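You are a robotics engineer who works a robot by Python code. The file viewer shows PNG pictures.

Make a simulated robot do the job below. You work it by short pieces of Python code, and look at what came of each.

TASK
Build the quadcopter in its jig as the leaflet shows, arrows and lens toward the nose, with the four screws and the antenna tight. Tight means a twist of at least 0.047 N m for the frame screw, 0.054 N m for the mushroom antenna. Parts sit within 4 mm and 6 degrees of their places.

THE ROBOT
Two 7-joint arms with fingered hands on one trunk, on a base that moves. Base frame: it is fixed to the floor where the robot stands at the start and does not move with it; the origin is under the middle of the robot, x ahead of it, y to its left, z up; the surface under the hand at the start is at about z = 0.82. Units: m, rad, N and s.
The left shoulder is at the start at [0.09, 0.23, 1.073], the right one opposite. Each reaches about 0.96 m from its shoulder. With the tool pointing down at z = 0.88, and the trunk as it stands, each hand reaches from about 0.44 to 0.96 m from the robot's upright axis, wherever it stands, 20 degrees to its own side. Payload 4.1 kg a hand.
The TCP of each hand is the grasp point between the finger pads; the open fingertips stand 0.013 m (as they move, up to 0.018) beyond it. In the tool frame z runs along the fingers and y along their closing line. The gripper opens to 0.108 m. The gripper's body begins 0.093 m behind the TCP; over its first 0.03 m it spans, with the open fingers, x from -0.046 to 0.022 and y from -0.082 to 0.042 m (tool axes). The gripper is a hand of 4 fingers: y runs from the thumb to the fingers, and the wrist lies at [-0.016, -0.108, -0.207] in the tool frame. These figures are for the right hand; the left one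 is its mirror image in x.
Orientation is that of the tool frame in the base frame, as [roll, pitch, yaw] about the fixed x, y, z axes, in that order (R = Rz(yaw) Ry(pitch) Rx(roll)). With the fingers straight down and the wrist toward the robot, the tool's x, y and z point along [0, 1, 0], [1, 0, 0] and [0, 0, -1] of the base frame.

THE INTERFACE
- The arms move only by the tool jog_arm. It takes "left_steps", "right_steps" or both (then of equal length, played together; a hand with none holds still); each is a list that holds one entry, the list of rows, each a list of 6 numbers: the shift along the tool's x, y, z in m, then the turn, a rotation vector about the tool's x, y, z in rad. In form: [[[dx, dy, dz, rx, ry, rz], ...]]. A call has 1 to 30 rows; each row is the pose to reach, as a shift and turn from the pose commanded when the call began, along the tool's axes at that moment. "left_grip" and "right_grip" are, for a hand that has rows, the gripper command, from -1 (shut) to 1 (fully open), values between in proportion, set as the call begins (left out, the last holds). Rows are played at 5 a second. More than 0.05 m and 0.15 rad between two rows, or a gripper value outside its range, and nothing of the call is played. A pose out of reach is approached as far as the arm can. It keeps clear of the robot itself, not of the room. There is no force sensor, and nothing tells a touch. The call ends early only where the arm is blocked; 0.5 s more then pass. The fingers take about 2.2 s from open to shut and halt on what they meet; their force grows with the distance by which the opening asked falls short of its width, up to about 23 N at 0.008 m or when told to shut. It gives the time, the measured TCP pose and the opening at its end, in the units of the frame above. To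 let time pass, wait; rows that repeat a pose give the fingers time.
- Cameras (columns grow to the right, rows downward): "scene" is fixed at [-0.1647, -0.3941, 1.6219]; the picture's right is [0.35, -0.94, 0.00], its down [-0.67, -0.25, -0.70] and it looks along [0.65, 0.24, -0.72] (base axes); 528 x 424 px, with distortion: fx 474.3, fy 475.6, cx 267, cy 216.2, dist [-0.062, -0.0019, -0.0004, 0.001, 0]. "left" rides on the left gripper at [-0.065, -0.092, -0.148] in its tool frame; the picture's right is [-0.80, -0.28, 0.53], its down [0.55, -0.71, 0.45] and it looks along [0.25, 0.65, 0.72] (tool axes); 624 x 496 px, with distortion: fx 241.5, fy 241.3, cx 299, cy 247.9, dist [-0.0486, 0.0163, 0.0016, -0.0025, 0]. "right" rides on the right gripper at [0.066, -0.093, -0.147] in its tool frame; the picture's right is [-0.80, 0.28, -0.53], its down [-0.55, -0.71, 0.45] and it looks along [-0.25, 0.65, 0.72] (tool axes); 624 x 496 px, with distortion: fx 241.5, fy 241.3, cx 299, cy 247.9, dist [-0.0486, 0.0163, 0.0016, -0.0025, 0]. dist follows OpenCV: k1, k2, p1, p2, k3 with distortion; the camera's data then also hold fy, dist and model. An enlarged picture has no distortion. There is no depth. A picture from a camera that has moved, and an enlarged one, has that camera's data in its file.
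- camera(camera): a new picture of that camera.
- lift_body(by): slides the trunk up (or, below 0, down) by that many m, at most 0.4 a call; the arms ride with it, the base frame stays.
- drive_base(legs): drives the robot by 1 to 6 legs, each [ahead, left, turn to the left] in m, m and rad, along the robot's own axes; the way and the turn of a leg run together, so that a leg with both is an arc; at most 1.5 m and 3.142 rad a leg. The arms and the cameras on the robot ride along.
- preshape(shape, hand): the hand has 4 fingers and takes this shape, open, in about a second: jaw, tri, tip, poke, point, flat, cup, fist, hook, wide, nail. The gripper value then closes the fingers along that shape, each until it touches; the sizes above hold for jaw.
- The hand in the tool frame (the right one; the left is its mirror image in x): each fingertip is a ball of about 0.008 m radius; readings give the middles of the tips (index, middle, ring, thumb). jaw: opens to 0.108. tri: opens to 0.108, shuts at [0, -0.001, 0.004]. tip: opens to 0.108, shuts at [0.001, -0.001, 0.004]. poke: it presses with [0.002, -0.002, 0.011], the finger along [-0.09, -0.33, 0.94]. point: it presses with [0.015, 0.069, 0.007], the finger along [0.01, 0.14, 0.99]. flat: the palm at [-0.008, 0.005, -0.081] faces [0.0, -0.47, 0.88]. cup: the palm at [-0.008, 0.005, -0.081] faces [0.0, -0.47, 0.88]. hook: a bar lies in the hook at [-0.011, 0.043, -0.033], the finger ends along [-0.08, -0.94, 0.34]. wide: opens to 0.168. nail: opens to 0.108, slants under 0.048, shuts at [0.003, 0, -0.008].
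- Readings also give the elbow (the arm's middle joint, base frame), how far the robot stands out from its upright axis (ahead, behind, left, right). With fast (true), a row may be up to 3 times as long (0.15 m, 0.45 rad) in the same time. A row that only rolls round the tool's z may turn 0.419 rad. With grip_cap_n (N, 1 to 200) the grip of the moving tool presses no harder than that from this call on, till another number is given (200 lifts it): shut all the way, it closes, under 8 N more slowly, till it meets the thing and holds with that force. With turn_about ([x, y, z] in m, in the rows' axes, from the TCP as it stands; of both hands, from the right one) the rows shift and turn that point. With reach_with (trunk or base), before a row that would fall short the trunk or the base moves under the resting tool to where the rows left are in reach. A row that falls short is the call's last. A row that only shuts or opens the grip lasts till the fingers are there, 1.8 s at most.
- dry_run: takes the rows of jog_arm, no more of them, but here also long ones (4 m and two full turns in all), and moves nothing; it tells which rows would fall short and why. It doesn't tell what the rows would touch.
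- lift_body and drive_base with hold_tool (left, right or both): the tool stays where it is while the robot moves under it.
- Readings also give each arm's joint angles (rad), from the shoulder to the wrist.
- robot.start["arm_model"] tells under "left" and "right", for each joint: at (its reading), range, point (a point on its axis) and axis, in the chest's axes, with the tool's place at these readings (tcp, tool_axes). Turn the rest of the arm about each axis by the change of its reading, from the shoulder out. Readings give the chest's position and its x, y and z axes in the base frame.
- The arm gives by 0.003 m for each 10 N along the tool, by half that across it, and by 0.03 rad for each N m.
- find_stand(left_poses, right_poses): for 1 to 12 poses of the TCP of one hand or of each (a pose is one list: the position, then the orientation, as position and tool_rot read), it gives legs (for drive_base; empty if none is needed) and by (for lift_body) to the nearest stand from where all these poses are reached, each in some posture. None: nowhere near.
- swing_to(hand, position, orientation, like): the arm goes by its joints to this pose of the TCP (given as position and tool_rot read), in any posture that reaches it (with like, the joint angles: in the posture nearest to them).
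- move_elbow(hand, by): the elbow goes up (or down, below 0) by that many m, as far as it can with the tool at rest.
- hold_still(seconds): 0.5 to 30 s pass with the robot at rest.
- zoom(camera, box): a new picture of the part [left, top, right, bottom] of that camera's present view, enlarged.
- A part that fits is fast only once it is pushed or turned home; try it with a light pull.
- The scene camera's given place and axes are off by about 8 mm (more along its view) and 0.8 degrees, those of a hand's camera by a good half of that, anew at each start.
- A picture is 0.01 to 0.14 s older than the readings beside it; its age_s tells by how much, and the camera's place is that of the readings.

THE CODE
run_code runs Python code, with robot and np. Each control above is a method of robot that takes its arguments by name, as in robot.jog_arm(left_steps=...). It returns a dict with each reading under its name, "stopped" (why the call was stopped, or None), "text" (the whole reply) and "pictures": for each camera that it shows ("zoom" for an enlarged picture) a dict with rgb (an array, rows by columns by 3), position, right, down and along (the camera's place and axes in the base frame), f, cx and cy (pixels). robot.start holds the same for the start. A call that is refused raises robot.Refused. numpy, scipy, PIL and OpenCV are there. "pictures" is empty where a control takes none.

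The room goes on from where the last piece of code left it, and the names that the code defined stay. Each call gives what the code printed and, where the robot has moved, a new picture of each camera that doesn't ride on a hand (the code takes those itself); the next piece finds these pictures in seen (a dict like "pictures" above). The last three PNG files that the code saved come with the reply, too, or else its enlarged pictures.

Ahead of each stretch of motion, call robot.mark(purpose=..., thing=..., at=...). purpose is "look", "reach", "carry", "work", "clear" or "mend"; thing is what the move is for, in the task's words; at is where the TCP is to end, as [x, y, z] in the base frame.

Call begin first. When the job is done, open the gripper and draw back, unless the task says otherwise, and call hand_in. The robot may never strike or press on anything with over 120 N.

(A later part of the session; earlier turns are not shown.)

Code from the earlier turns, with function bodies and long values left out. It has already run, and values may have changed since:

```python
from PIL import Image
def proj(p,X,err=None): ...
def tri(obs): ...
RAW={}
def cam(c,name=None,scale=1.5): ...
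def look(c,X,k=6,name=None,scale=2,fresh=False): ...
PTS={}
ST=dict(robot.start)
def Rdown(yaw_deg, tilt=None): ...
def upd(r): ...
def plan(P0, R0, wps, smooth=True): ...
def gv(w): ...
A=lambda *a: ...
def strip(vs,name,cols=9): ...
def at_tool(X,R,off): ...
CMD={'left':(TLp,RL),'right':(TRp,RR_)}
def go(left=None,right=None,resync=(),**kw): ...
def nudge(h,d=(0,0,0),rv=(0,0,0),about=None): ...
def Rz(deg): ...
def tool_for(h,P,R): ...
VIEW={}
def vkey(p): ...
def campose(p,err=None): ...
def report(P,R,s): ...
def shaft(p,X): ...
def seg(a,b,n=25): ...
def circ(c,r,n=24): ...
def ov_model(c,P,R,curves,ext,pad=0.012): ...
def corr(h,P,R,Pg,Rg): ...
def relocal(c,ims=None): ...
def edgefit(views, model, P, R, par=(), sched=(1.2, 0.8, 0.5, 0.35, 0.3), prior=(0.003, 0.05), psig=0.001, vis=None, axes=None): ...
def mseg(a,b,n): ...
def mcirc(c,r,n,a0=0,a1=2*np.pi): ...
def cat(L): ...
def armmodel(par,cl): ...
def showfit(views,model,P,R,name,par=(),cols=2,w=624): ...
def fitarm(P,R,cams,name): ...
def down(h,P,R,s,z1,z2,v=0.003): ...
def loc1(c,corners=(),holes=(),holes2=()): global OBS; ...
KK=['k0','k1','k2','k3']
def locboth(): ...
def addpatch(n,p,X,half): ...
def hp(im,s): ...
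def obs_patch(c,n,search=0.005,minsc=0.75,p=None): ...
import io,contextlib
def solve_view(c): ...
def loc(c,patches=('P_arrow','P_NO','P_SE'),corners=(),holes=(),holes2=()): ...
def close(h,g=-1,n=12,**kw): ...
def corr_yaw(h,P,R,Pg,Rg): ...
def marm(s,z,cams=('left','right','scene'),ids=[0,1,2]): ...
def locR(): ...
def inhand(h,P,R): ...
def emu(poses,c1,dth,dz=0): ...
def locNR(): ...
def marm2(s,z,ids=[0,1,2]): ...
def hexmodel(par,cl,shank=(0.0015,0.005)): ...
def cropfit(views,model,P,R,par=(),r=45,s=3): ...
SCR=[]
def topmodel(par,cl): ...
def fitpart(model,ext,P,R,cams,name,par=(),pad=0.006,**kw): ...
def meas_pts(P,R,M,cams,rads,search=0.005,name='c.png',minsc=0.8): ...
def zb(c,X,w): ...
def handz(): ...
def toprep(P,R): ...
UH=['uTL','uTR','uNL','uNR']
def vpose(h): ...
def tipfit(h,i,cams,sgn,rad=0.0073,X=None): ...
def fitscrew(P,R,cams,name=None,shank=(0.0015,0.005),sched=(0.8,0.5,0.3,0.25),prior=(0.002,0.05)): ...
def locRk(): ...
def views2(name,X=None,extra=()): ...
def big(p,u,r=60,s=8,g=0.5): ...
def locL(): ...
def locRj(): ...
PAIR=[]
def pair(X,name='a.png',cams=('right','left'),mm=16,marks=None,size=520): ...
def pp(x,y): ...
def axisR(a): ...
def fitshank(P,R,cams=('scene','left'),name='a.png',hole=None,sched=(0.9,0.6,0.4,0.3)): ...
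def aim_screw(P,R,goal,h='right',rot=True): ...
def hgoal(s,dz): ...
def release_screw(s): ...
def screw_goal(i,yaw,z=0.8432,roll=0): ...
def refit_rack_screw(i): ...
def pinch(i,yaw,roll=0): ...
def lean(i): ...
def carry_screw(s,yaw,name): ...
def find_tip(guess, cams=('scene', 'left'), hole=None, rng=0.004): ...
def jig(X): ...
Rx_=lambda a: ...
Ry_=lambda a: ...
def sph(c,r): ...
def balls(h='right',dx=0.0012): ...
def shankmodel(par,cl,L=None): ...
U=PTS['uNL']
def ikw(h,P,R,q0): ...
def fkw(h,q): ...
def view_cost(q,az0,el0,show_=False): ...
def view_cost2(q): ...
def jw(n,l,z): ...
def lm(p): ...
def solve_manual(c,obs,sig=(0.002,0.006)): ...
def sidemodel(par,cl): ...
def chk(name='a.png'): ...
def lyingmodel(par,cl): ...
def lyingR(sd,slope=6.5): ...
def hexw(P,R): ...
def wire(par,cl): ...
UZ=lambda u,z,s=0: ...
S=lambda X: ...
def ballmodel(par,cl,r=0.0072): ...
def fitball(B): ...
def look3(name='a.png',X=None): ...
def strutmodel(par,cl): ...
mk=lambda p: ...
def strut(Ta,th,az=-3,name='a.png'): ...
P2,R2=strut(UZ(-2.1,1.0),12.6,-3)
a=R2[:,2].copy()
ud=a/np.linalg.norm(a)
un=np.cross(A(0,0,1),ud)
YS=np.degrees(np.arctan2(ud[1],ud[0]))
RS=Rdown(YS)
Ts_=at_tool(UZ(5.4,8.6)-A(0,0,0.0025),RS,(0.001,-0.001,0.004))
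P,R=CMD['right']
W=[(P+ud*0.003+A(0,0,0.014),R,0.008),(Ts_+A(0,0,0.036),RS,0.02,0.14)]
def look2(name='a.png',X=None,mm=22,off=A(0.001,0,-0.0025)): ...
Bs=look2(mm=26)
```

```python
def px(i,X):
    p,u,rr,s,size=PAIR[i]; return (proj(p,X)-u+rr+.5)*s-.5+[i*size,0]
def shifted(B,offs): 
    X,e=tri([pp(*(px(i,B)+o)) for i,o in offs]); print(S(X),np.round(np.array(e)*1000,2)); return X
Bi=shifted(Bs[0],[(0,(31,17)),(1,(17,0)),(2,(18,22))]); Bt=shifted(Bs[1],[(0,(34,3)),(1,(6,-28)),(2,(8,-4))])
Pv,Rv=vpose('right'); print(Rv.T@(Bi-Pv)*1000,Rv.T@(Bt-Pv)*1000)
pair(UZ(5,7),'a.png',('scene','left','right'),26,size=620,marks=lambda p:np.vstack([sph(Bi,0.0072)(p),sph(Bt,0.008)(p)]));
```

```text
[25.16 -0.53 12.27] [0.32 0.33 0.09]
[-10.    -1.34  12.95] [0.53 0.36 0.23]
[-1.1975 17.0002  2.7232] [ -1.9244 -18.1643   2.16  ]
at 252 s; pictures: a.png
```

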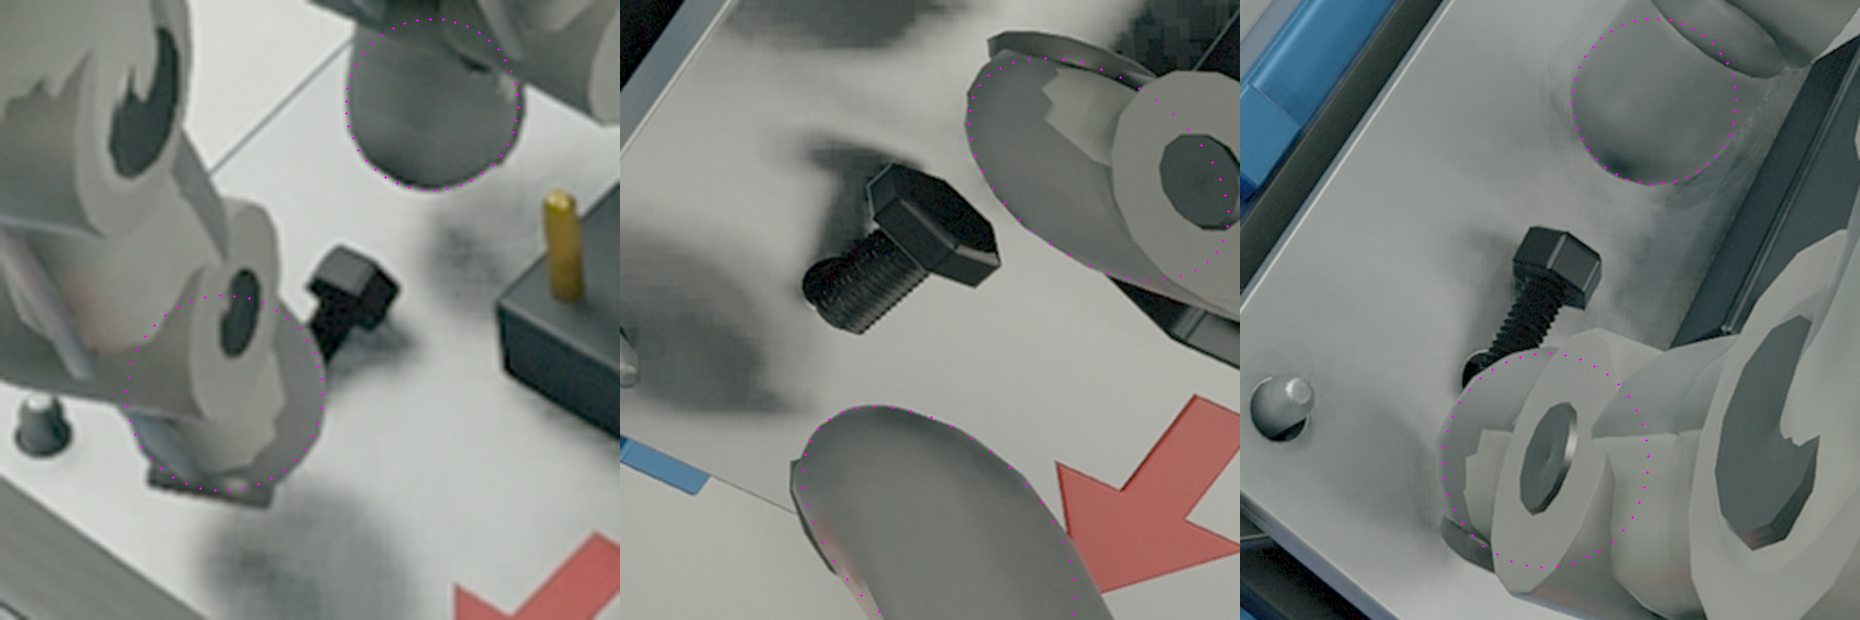

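```python
OFFI=Rv.T@(Bi-Pv)-np.array(ST['right_fingertips'])[0]; OFFT=Rv.T@(Bt-Pv)-np.array(ST['right_fingertips'])[3]; OFF=np.array([OFFI,OFFT]); print(OFF)
r=go(right=[(*nudge('right',-ud*0.0022-A(0,0,0.001)),0.002),(*nudge('right',-ud*0.0025-A(0,0,0.0042)),0.0015)])
Bs=look2(off=OFF)
```

```text
[[-0.0017 -0.0001 -0.0015]
 [-0.0005  0.0016 -0.0008]]
 err mm [ 2.0645  1.2284 -0.3218] mrad [-1.9  0.8 -0.3] | right t 254.0 [ 0.3896 -0.0684  0.8763] yaw -6.41 z [-0.0008 -0.0019 -1.    ] w 0.0183 q [ 0.94  0.25 -1.18  1.99  0.35 -1.76  1.35] el [0.1426, -0.3649, 0.9694]
index [22.1  -0.68  8.36] thumb [-13.07  -1.38   8.98] [[0.0005, 0.0171, 0.0042], [-0.0091, -0.0039, -0.0517], [-0.0273, -0.0082, -0.0598], [-0.0014, -0.0198, 0.003]] 0.0183
at 254 s; pictures: scene, a.png
```

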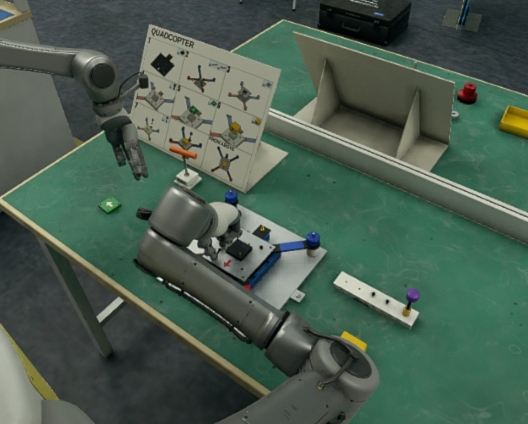

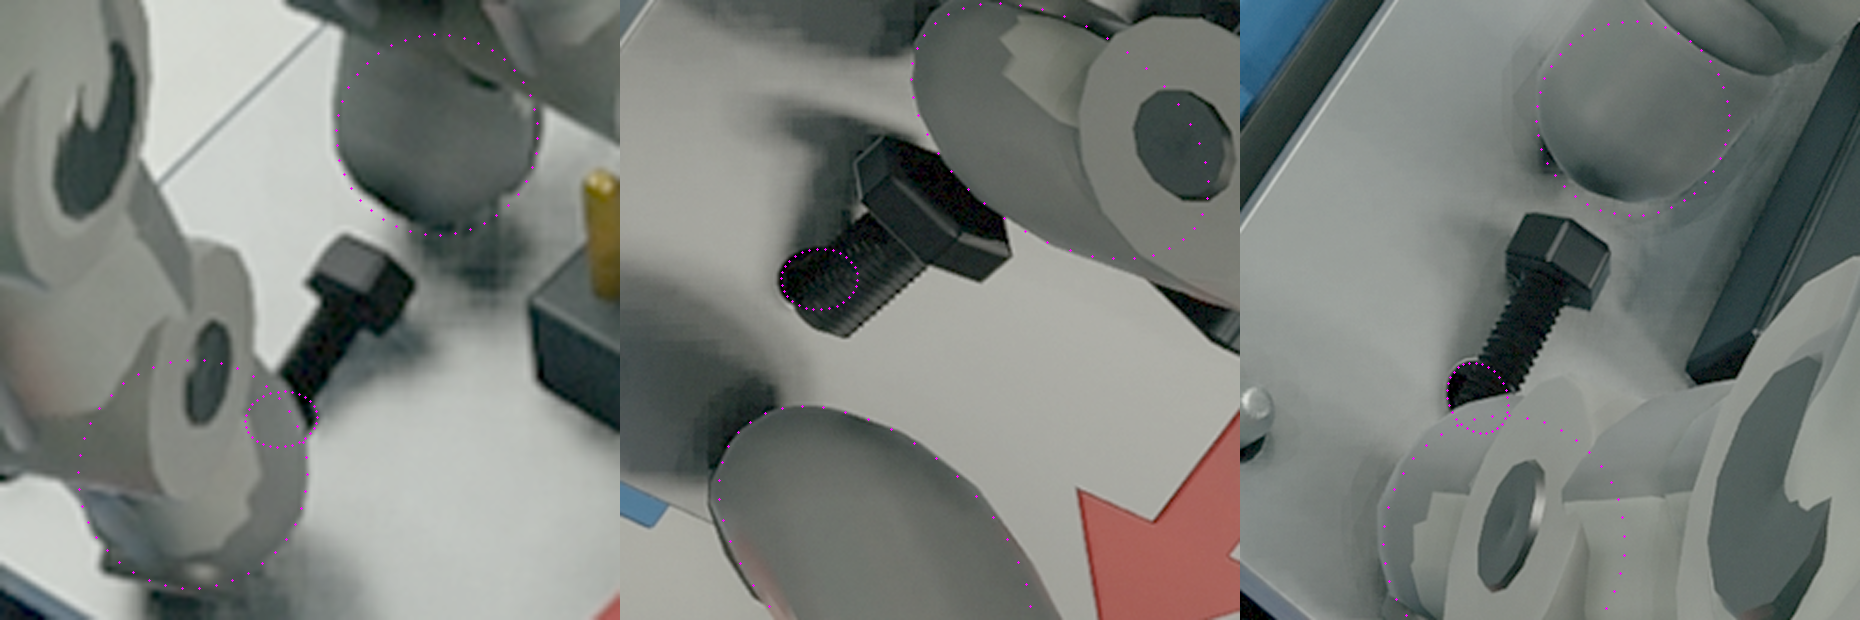

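```python
close('right',n=1,grip_cap_n=2); Bs=look2(off=OFF,mm=18)
```

```text
right t 254.7 [ 0.3898 -0.0681  0.8767] yaw -6.29 z [ 0.0004 -0.     -1.    ] w 0.0058 q [ 0.94  0.25 -1.18  1.99  0.36 -1.76  1.34] el [0.1426, -0.3649, 0.9694]
[[0.0008, 0.013, 0.0046], [-0.0091, -0.0039, -0.0517], [-0.0273, -0.0082, -0.0598], [0.0002, -0.0126, 0.004]]
index [17.89 -0.12  8.25] thumb [-5.98  0.43  8.23] [[0.0008, 0.013, 0.0046], [-0.0091, -0.0039, -0.0517], [-0.0273, -0.0082, -0.0598], [0.0002, -0.0126, 0.004]] 0.0058
at 255 s; pictures: scene, a.png
```

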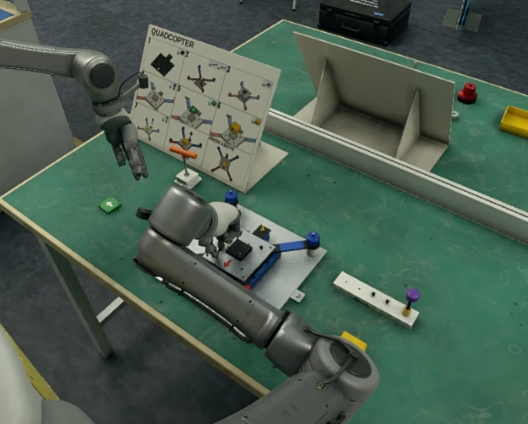

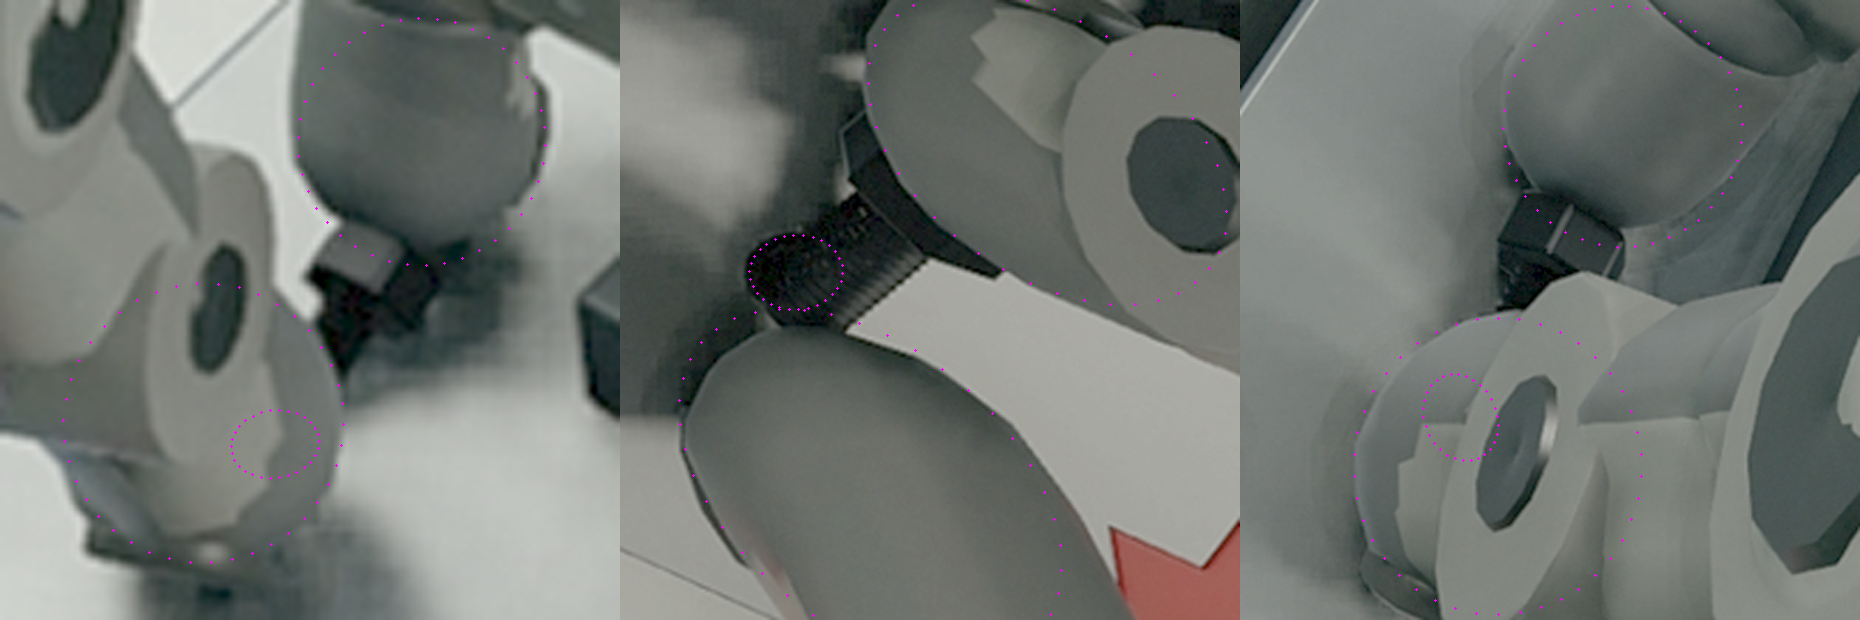

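```python
TB=UZ(-6,8.6)-A(0,0,0.0025)
r=go(right=[(*nudge('right',-ud*0.0002-A(0,0,0.0002),-un*np.radians(11),about=TB),0.002,0.04)]); Bs=look2(off=OFF,mm=18)
```

```text
err mm [1.7438 0.7627 1.3958] mrad [-3.  -0.3 -0.3] | right t 256.4 [ 0.3878 -0.0687  0.8796] yaw -6.37 z [ 0.1899 -0.0243 -0.9815] w 0.0002 q [ 0.91  0.27 -1.29  2.04  0.11 -1.71  1.4 ] el [0.1306, -0.3734, 0.9604]
index [14.19 -1.64 14.56] thumb [-1.06 -0.17 12.45] [[0.0005, 0.0096, 0.0042], [-0.0089, -0.0041, -0.0551], [-0.0272, -0.0066, -0.0642], [0.0008, -0.0075, 0.0027]] 0.0002
at 256 s; pictures: scene, a.png
```

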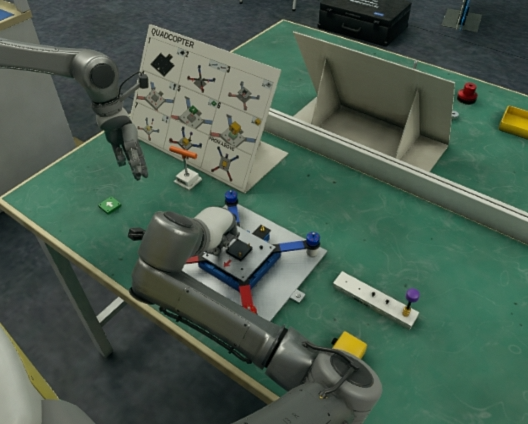

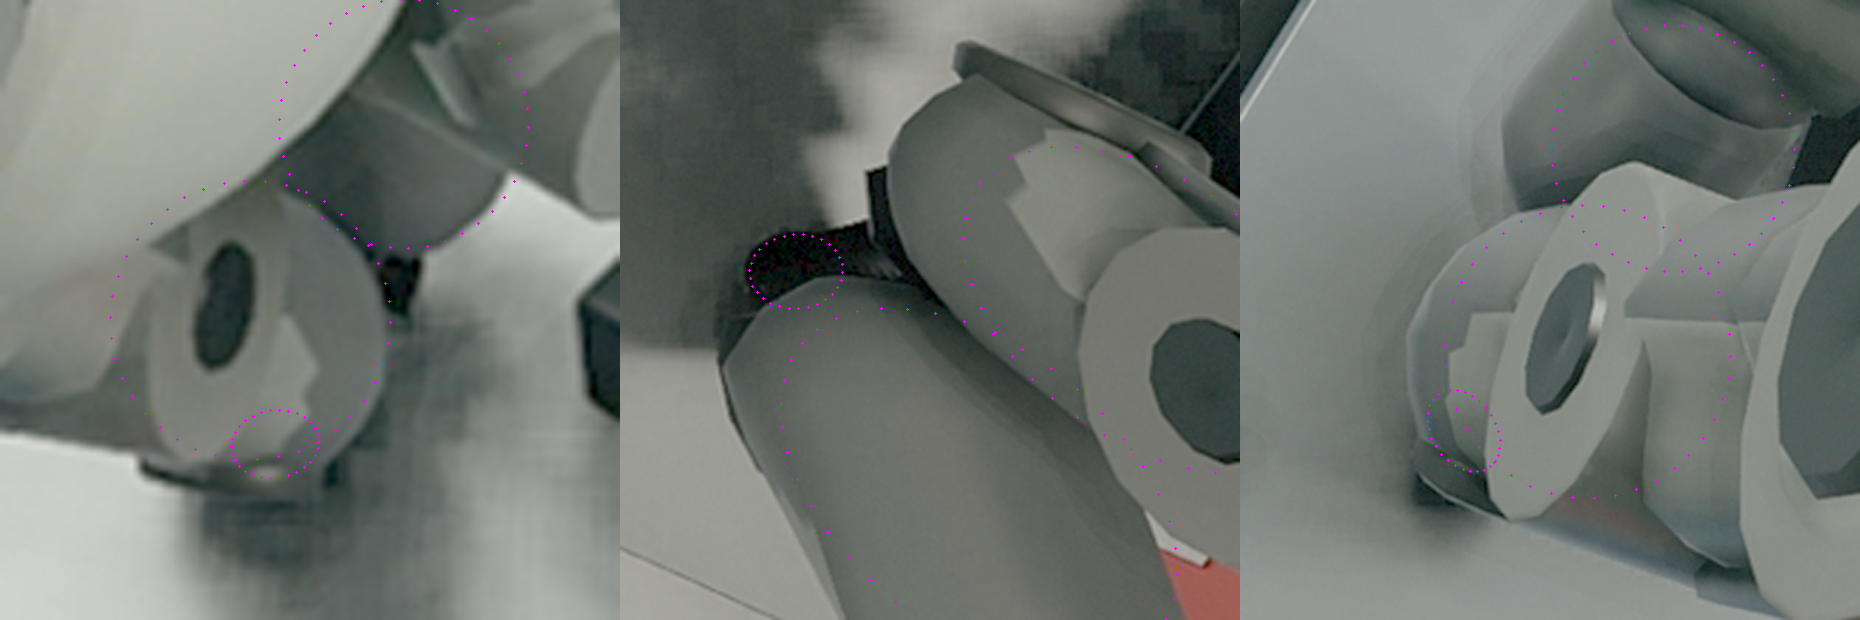

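```python
def screww(T,th,az=0):
    ax=(Rz(az)@ud)*np.cos(np.radians(th))+A(0,0,np.sin(np.radians(th))); R=axisR(ax); L=[mcirc([0,0,z],r,24)[0] for z,r in[(0,0.0015),(0.004,0.002),(0.008,0.002),(0.012,0.0038),(0.0154,0.0038)]]; return T+np.vstack(L)@R.T
def bright(im,g=0.5): return (255*(im/255.)**g).astype(np.uint8)
ims=[bright(pair(UZ(3,4),None,('left',),11,size=620,marks=m)[0]) for m in(lambda p:mcirc(U,0.00255,30)[0],lambda p:screww(UZ(-1.4,-0.3),35),lambda p:screww(UZ(-1.1,-0.9),45))]
Image.fromarray(np.hstack(ims)).save('a.png')
ims=[bright(i) for i in pair(UZ(6,6),None,('scene','right'),14,size=620,marks=lambda p:screww(UZ(-1.4,-0.3),35))]
Image.fromarray(np.hstack(ims)).save('b.png'); print(VIEW[vkey(RAW['right'])]*1000)
```

```text
[ 0.5087 -0.187   0.004   0.3631  0.7293 -0.5086]
at 256 s; pictures: a.png, b.png
```

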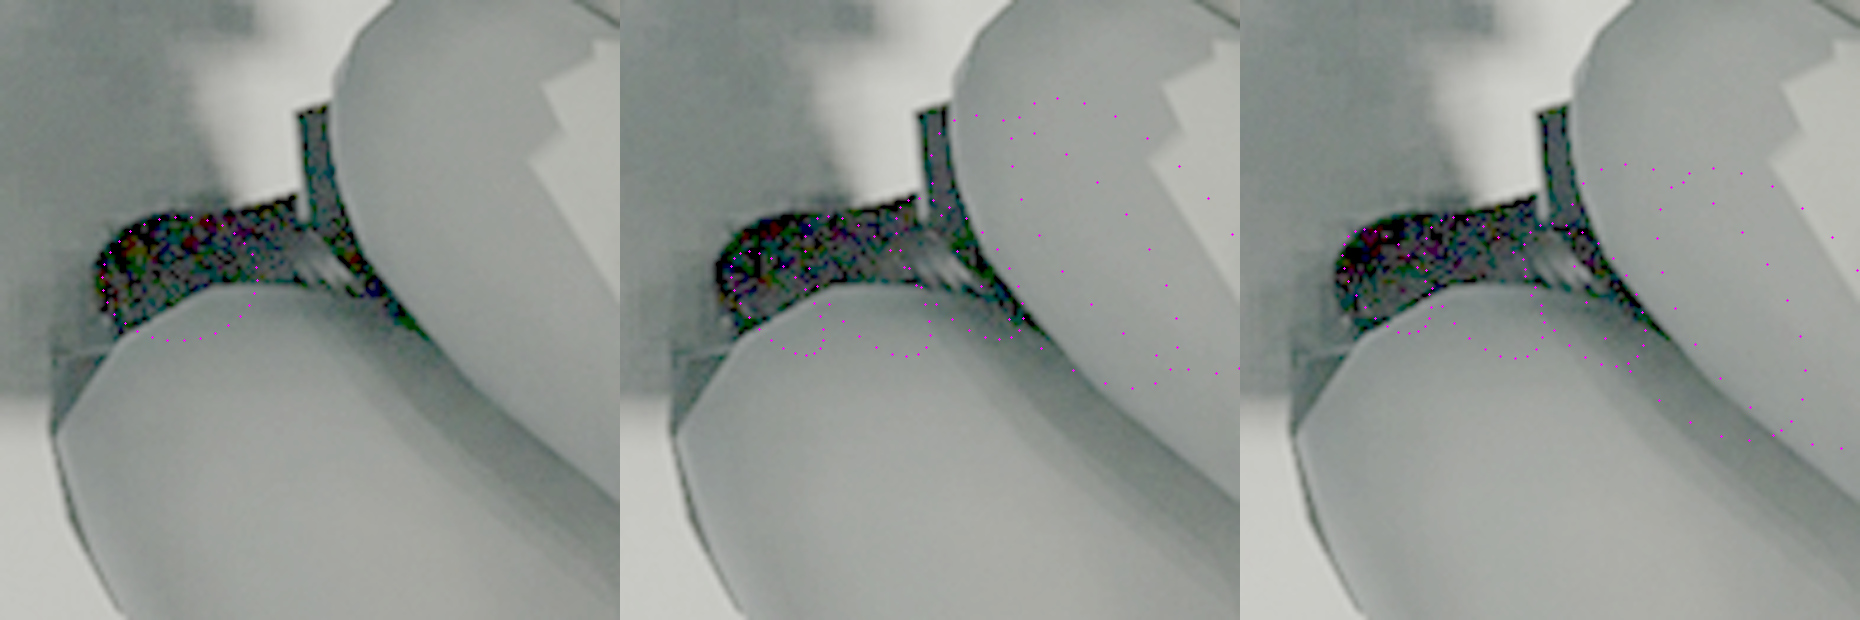

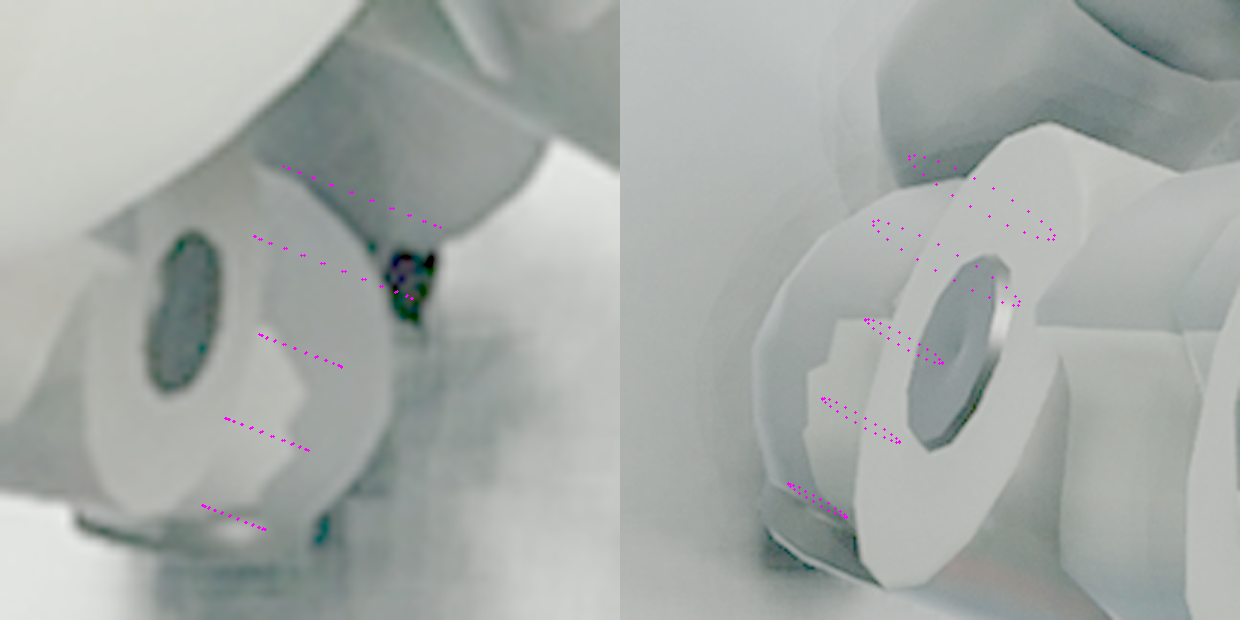

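```python
def lookS(cands,name='a.png'):
    cam('scene')
    with contextlib.redirect_stdout(io.StringIO()): loc('left',patches=(),holes=[UH]); cam('right')
    print(ST['right_fingertips'],ST['right_width'])
    ims=[bright(pair(UZ(3,5),None,('left',),12,size=600,marks=lambda p:np.vstack([mcirc(U,0.00255,30)[0]]+([screww(UZ(*c[:2]),c[2])] if c else [])))[0],0.6) for c in cands]
    ims+=[bright(pair(UZ(3,7),None,('scene',),14,size=600)[0],0.6)]
    Image.fromarray(np.hstack(ims)).save(name)
Qp=UZ(7.8,9.6)-A(0,0,0.0025)
r=go(right=[(*nudge('right',-ud*0.0032+A(0,0,0.0008),-un*np.radians(7),about=Qp),0.0012,0.03)]); lookS([None,(-0.9,-1.4,53)])
```

```text
err mm [3.057  0.1245 0.3001] mrad [ 1.5 -4.6 -4.3] | right t 258.0 [ 0.3852 -0.0689  0.8786] yaw -6.67 z [ 0.3114 -0.0343 -0.9497] w 0.0002 q [ 0.89  0.29 -1.36  2.06 -0.05 -1.69  1.45] el [0.1233, -0.378, 0.9547]
[[0.0005, 0.0096, 0.0042], [-0.0089, -0.0041, -0.0551], [-0.0272, -0.0066, -0.0642], [0.0009, -0.0054, 0.003]] 0.0002
at 258 s; pictures: scene, a.png
```

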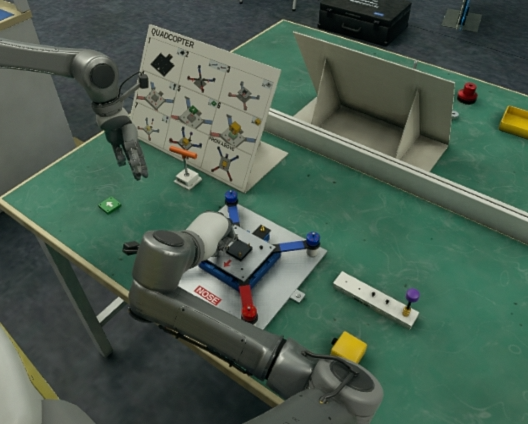

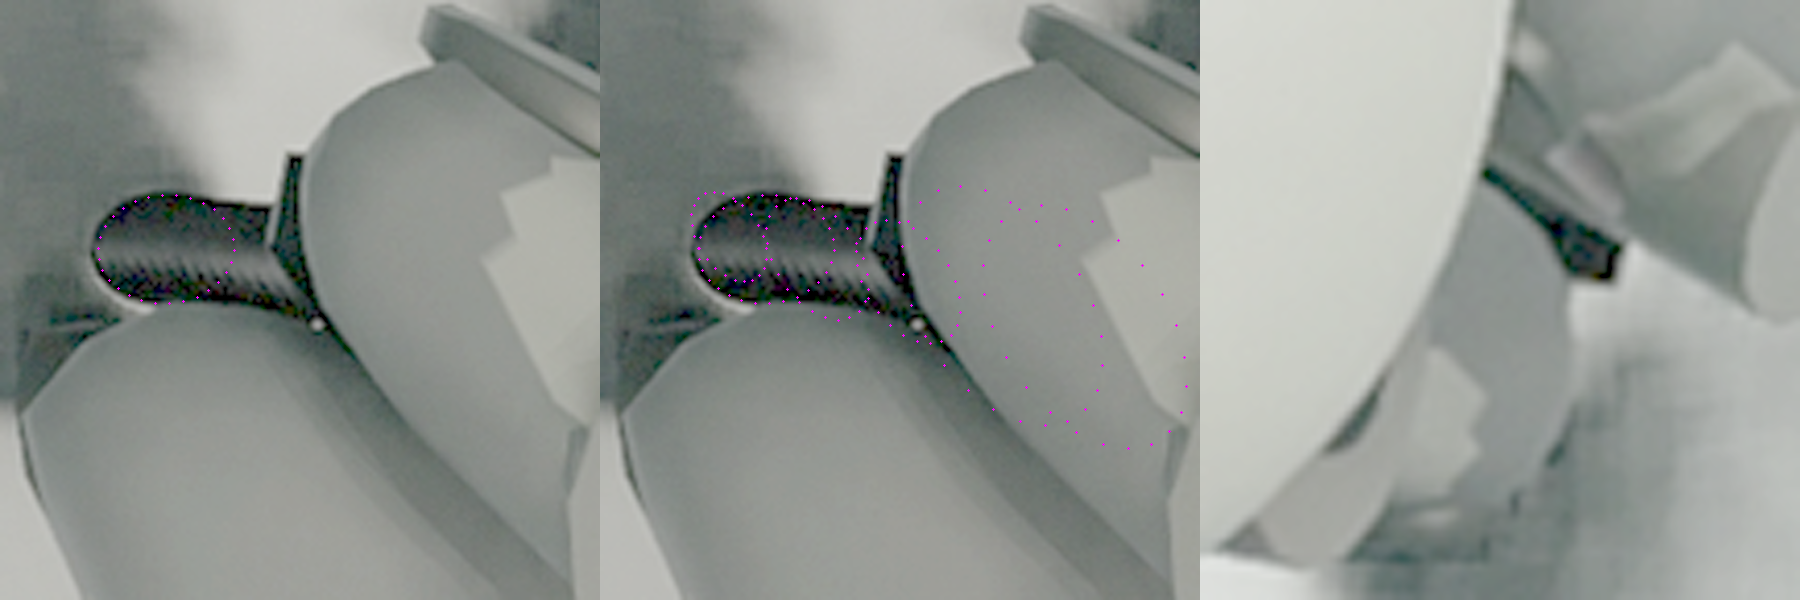

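```python
r=go(right=[(*nudge('right',-ud*0.0037+A(0,0,0.0002)),0.0012,0.03)]); lookS([None,(-0.7,-3,65)])
```

```text
err mm [2.734  0.6127 1.3001] mrad [ 1.1 -7.6 -4.3] | right t 259.4 [ 0.3812 -0.068   0.8798] yaw -6.67 z [ 0.3142 -0.0346 -0.9487] w 0.0002 q [ 0.89  0.29 -1.37  2.07 -0.06 -1.7   1.45] el [0.1225, -0.3799, 0.9524]
[[0.0015, 0.0112, 0.0057], [-0.0089, -0.0041, -0.0551], [-0.0272, -0.0066, -0.0642], [0.0009, -0.0054, 0.003]] 0.0002
at 259 s; pictures: scene, a.png
```

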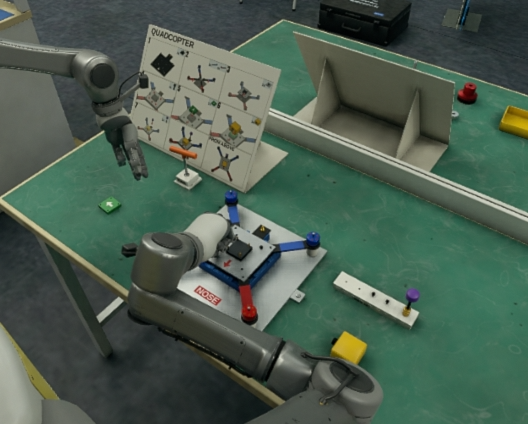

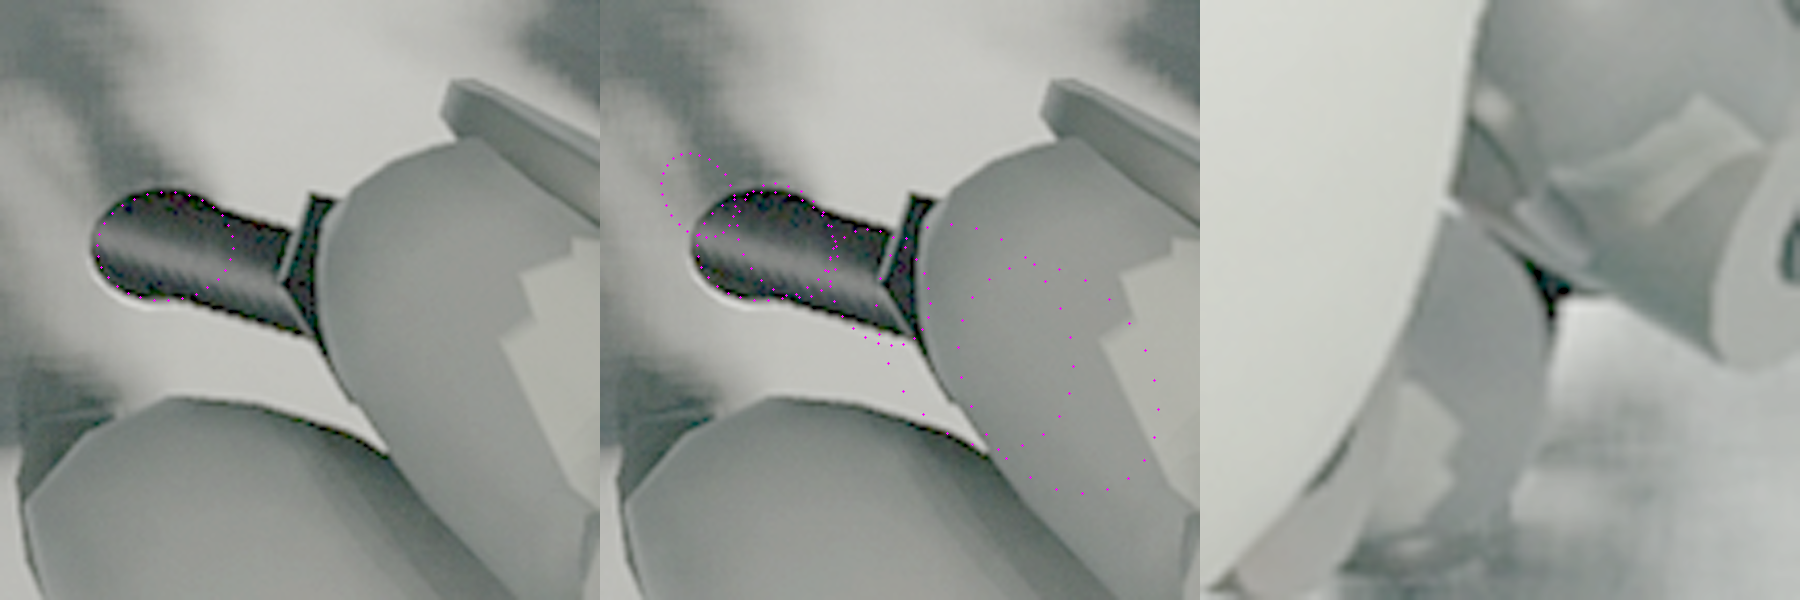

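```python
r=go(right=[(*nudge('right',-ud*0.0040+A(0,0,-0.0005)),0.0012,0.03)]); lookS([None,(-0.6,-4,72)])
```

```text
err mm [ 2.7092  0.6676 -0.9999] mrad [ 0.7 -2.5 -3.3] | right t 260.8 [ 0.3772 -0.0675  0.877 ] yaw -6.60 z [ 0.3094 -0.0347 -0.9503] w 0.0002 q [ 0.88  0.29 -1.37  2.08 -0.06 -1.71  1.45] el [0.1224, -0.3788, 0.9504]
[[0.0015, 0.0077, 0.005], [-0.0089, -0.0041, -0.0551], [-0.0272, -0.0066, -0.0642], [0.0023, -0.0055, 0.0034]] 0.0002
at 261 s; pictures: scene, a.png
```

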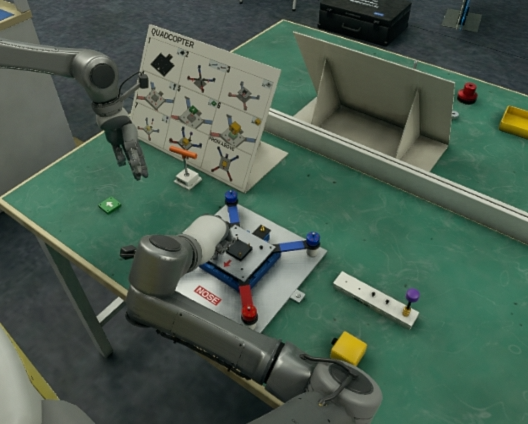

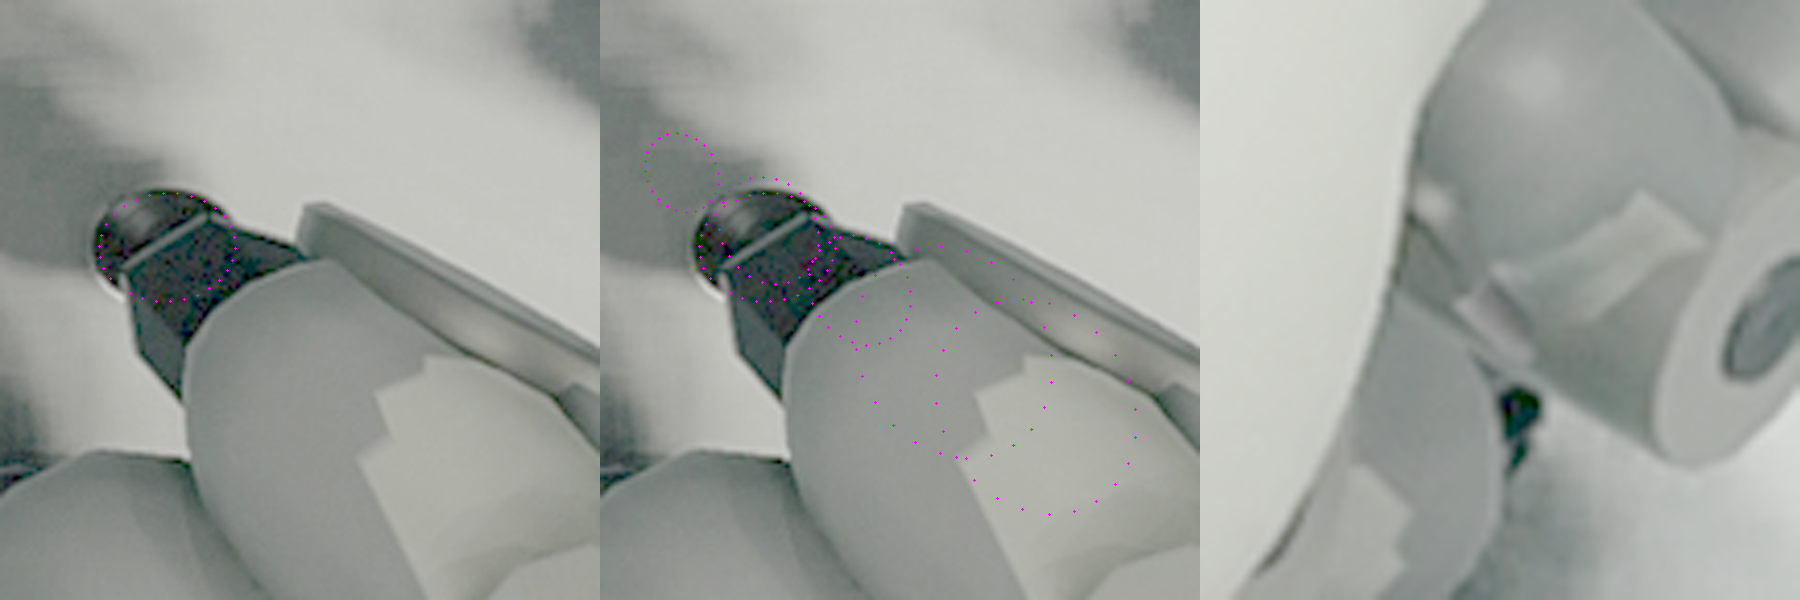

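```python
chest=np.array(ST['chest position']); CA=np.array(ST['chest axes']).T; print(chest, ST['trunk travel left (down, up)'])
print([(np.round(s[0],4),round(np.degrees(np.arctan2(s[1][1,0],s[1][0,0]))%60,1)) for s in SCR])
PCT=A(0.0,0.0003,0.004)   # pad centres when nearly shut (tool frame)
def rack_goal(i,yaw,roll=-28,dz=0):
    R=Rdown(yaw)@Ry_(roll); X=SCR[i][0].copy(); X[2]=PTS['k0'][2]+0.0086-0.0025+dz; return at_tool(X,R,PCT),R
G=rack_goal(2,-12); P,R=CMD['right']
W=[(P+A(0,0,0.03),R,0.012),(P+(G[0]-P)*0.35+A(0,0,0.07),Rdown(-8)@Ry_(-10)@Rx_(-10),0.03,0.12),(G[0]+A(0,0.01,0.06),G[1],0.03,0.12),(G[0]+A(0,0,0.012),G[1],0.015)]
q=np.array(ST['right_joint angles'])
for Pp,Rp in plan(P,R,W,True)[::2]:
    q,e,el=ikw('right',Pp,Rp,q); _,_,pts=fkw('right',q); print(np.round(Pp,3),np.round(q,2),round(e,4),'el',np.round(el,3),'n',round(jig(el)[0]*1000),'wr',np.round(pts[5],3))
```

```text
[-0.1445  0.01    1.1809] [-0.688, 0.252]
[(array([ 0.4255, -0.3336,  0.8475]), np.float64(17.9)), (array([ 0.4179, -0.3609,  0.8482]), np.float64(31.0)), (array([ 0.4098, -0.3893,  0.8487]), np.float64(47.8)), (array([ 0.4015, -0.418 ,  0.8485]), np.float64(5.4))]
[ 0.374 -0.068  0.88 ] [ 0.86  0.29 -1.35  2.08 -0.07 -1.7   1.42] 0.0 el [ 0.117 -0.376  0.946] n 206 wr [ 0.207 -0.066  1.044]
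[ 0.374 -0.068  0.898] [ 0.87  0.27 -1.31  2.1  -0.05 -1.74  1.38] 0.0 el [ 0.12  -0.371  0.947] n 204 wr [ 0.207 -0.066  1.061]
[ 0.378 -0.096  0.915] [ 0.9   0.32 -1.25  2.14  0.04 -1.78  1.34] 0.0 el [ 0.126 -0.387  0.962] n 194 wr [ 0.217 -0.086  1.085]
[ 0.384 -0.152  0.93 ] [ 0.98  0.44 -1.22  2.18  0.22 -1.81  1.31] 0.0 el [ 0.131 -0.429  1.003] n 178 wr [ 0.237 -0.125  1.111]
[ 0.39  -0.208  0.933] [ 1.07  0.58 -1.25  2.18  0.37 -1.78  1.33] 0.0 el [ 0.129 -0.47   1.052] n 168 wr [ 0.258 -0.162  1.121]
[ 0.397 -0.265  0.925] [ 1.15  0.69 -1.33  2.15  0.47 -1.71  1.33] 0.0 el [ 0.12  -0.5    1.094] n 169 wr [ 0.278 -0.199  1.116]
[ 0.403 -0.321  0.916] [ 1.22  0.78 -1.42  2.09  0.54 -1.64  1.3 ] 0.0 el [ 0.111 -0.52   1.128] n 173 wr [ 0.299 -0.236  1.108]
[ 0.409 -0.371  0.906] [ 1.27  0.83 -1.5   2.01  0.58 -1.58  1.26] 0.0 el [ 0.104 -0.53   1.15 ] n 176 wr [ 0.318 -0.27   1.097]
[ 0.41  -0.382  0.884] [ 1.26  0.83 -1.56  1.98  0.56 -1.53  1.28] 0.0 el [ 0.103 -0.531  1.147] n 177 wr [ 0.321 -0.279  1.074]
[ 0.41  -0.387  0.863] [ 1.25  0.83 -1.6   1.95  0.53 -1.5   1.3 ] 0.0 el [ 0.102 -0.53   1.139] n 178 wr [ 0.321 -0.283  1.053]
at 261 s; pictures: none, as the robot has not moved
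```

```python
robot.mark(purpose='reach',thing='third frame screw',at=G[0].tolist())
r=go(right=W,rg=gv(0.015),grip_cap_n=200); print(ST['right_fingertips'])
cam('scene'); loc('right',patches=(),corners=[KK]); refit_rack_screw(2)
def padpos(off=OFF):
    Pv,Rv=vpose('right'); return Pv+(np.array(ST['right_fingertips'])[[0,3]]+off)@Rv.T
Bs=padpos(); X=SCR[2][0]; print((Bs-X)*1000)
pair(X+A(0,0,0.005),'a.png',('scene','right'),26,size=700,marks=lambda p:np.vstack([sph(Bs[0],0.0072)(p),sph(Bs[1],0.008)(p),[X]]));
pair(U+A(0,0,0.004),'b.png',('scene','left'),10,size=400);
```

```text
err mm [ 1.8213  0.346  -0.91  ] mrad [-0.2  0.6  1.4] | right t 265.0 [ 0.4117 -0.3871  0.8589] yaw -11.92 z [-0.0975 -0.4595 -0.8828] w 0.0156 q [ 0.95  0.72 -1.21  1.92  0.35 -1.66  1.01] el [0.0728, -0.5166, 1.0352]
[[0.0017, 0.0151, 0.0048], [-0.0085, -0.0036, -0.0511], [-0.0269, -0.0078, -0.0604], [0.0003, -0.0165, 0.0035]]
('loc right 1 pts, med px 0.00 bad []', array([ 0., -0.,  0.,  0.,  0., -0.]))
 fit: [('right', 44, 0.02)] P [ 0.4075 -0.3851  0.8504] ypr [-12.03  -0.07  -0.38] 
screw [ 0.4089 -0.3881  0.8482] moved mm [-0.8949  1.247  -0.5005]
[[ 17.1663  -3.8254   7.779 ]
 [-12.0307   2.4527   8.4867]]
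at 265 s; pictures: scene, a.png, b.png
```

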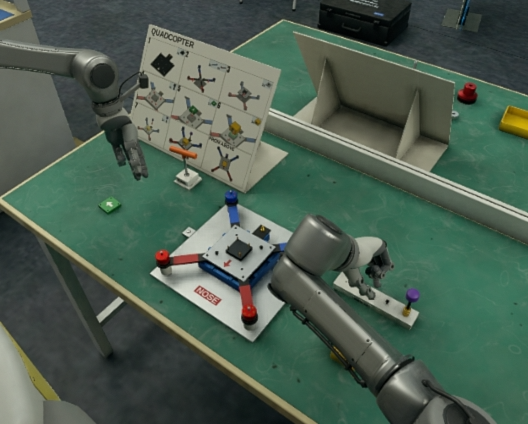

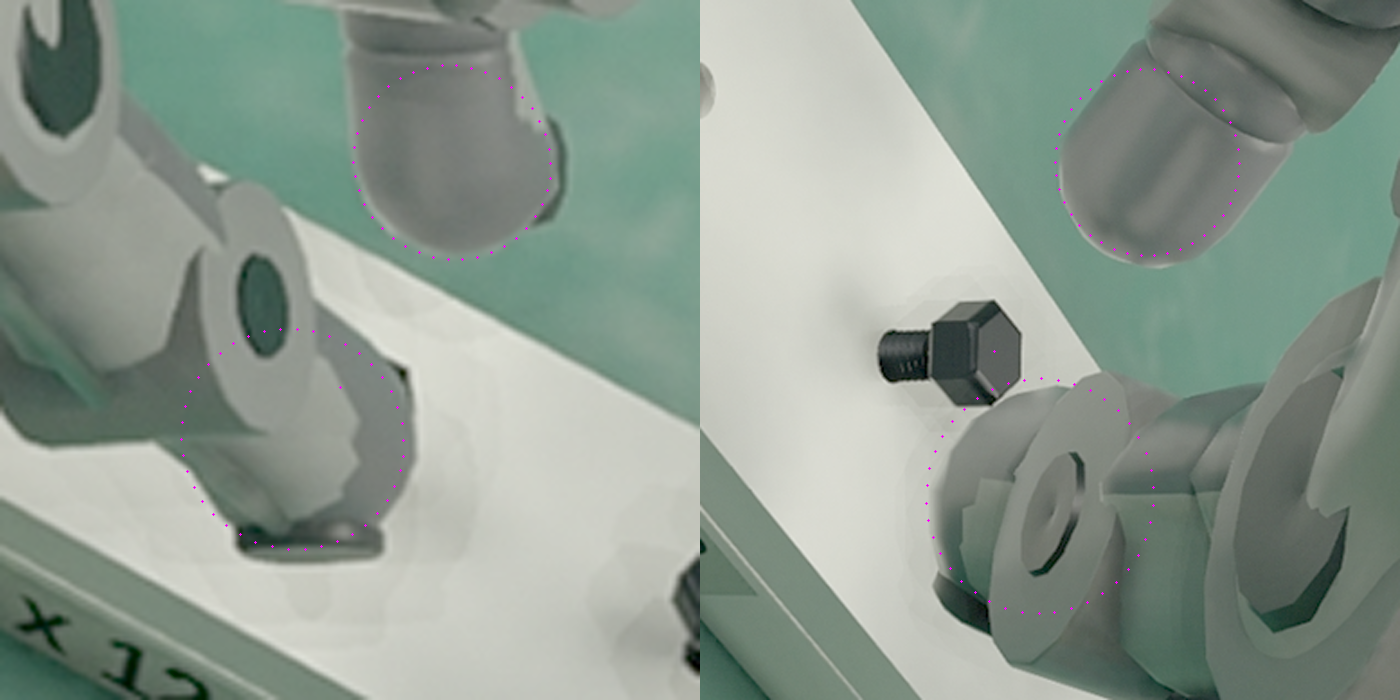

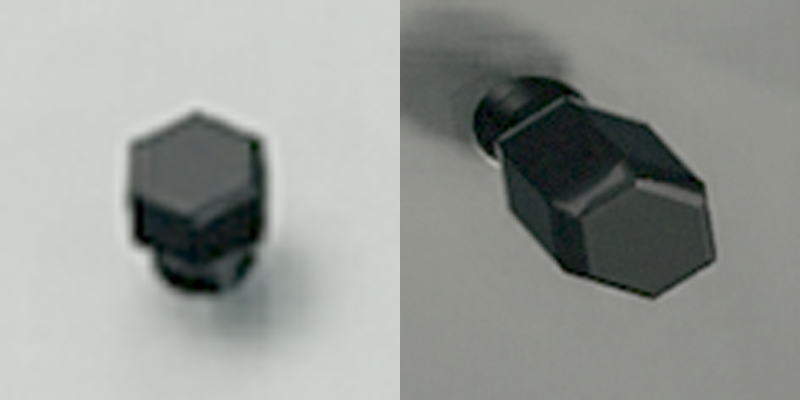

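```python
SCR[2]=(A(0.4098,-0.3893,0.8484),SCR[2][1]); zr=PTS['k0'][2]
for i in(0,1): PTS['rk%d'%i]=A(SCR[i][0][0],SCR[i][0][1],zr)
cam('right','a.png',2)
ims=[pair(X,None,('right',),9,size=400,marks=lambda p:np.array([X]))[0] for X in(PTS['rk1'],SCR[2][0],PTS['k0'],PTS['k1'])]
ims+=[pair(X,None,('scene',),9,size=400,marks=lambda p:np.array([X]))[0] for X in(PTS['rk1'],SCR[3][0],PTS['k2'],PTS['k1'])]
strip(ims,'b.png',4)
```

```text
at 265 s; pictures: a.png, b.png
```

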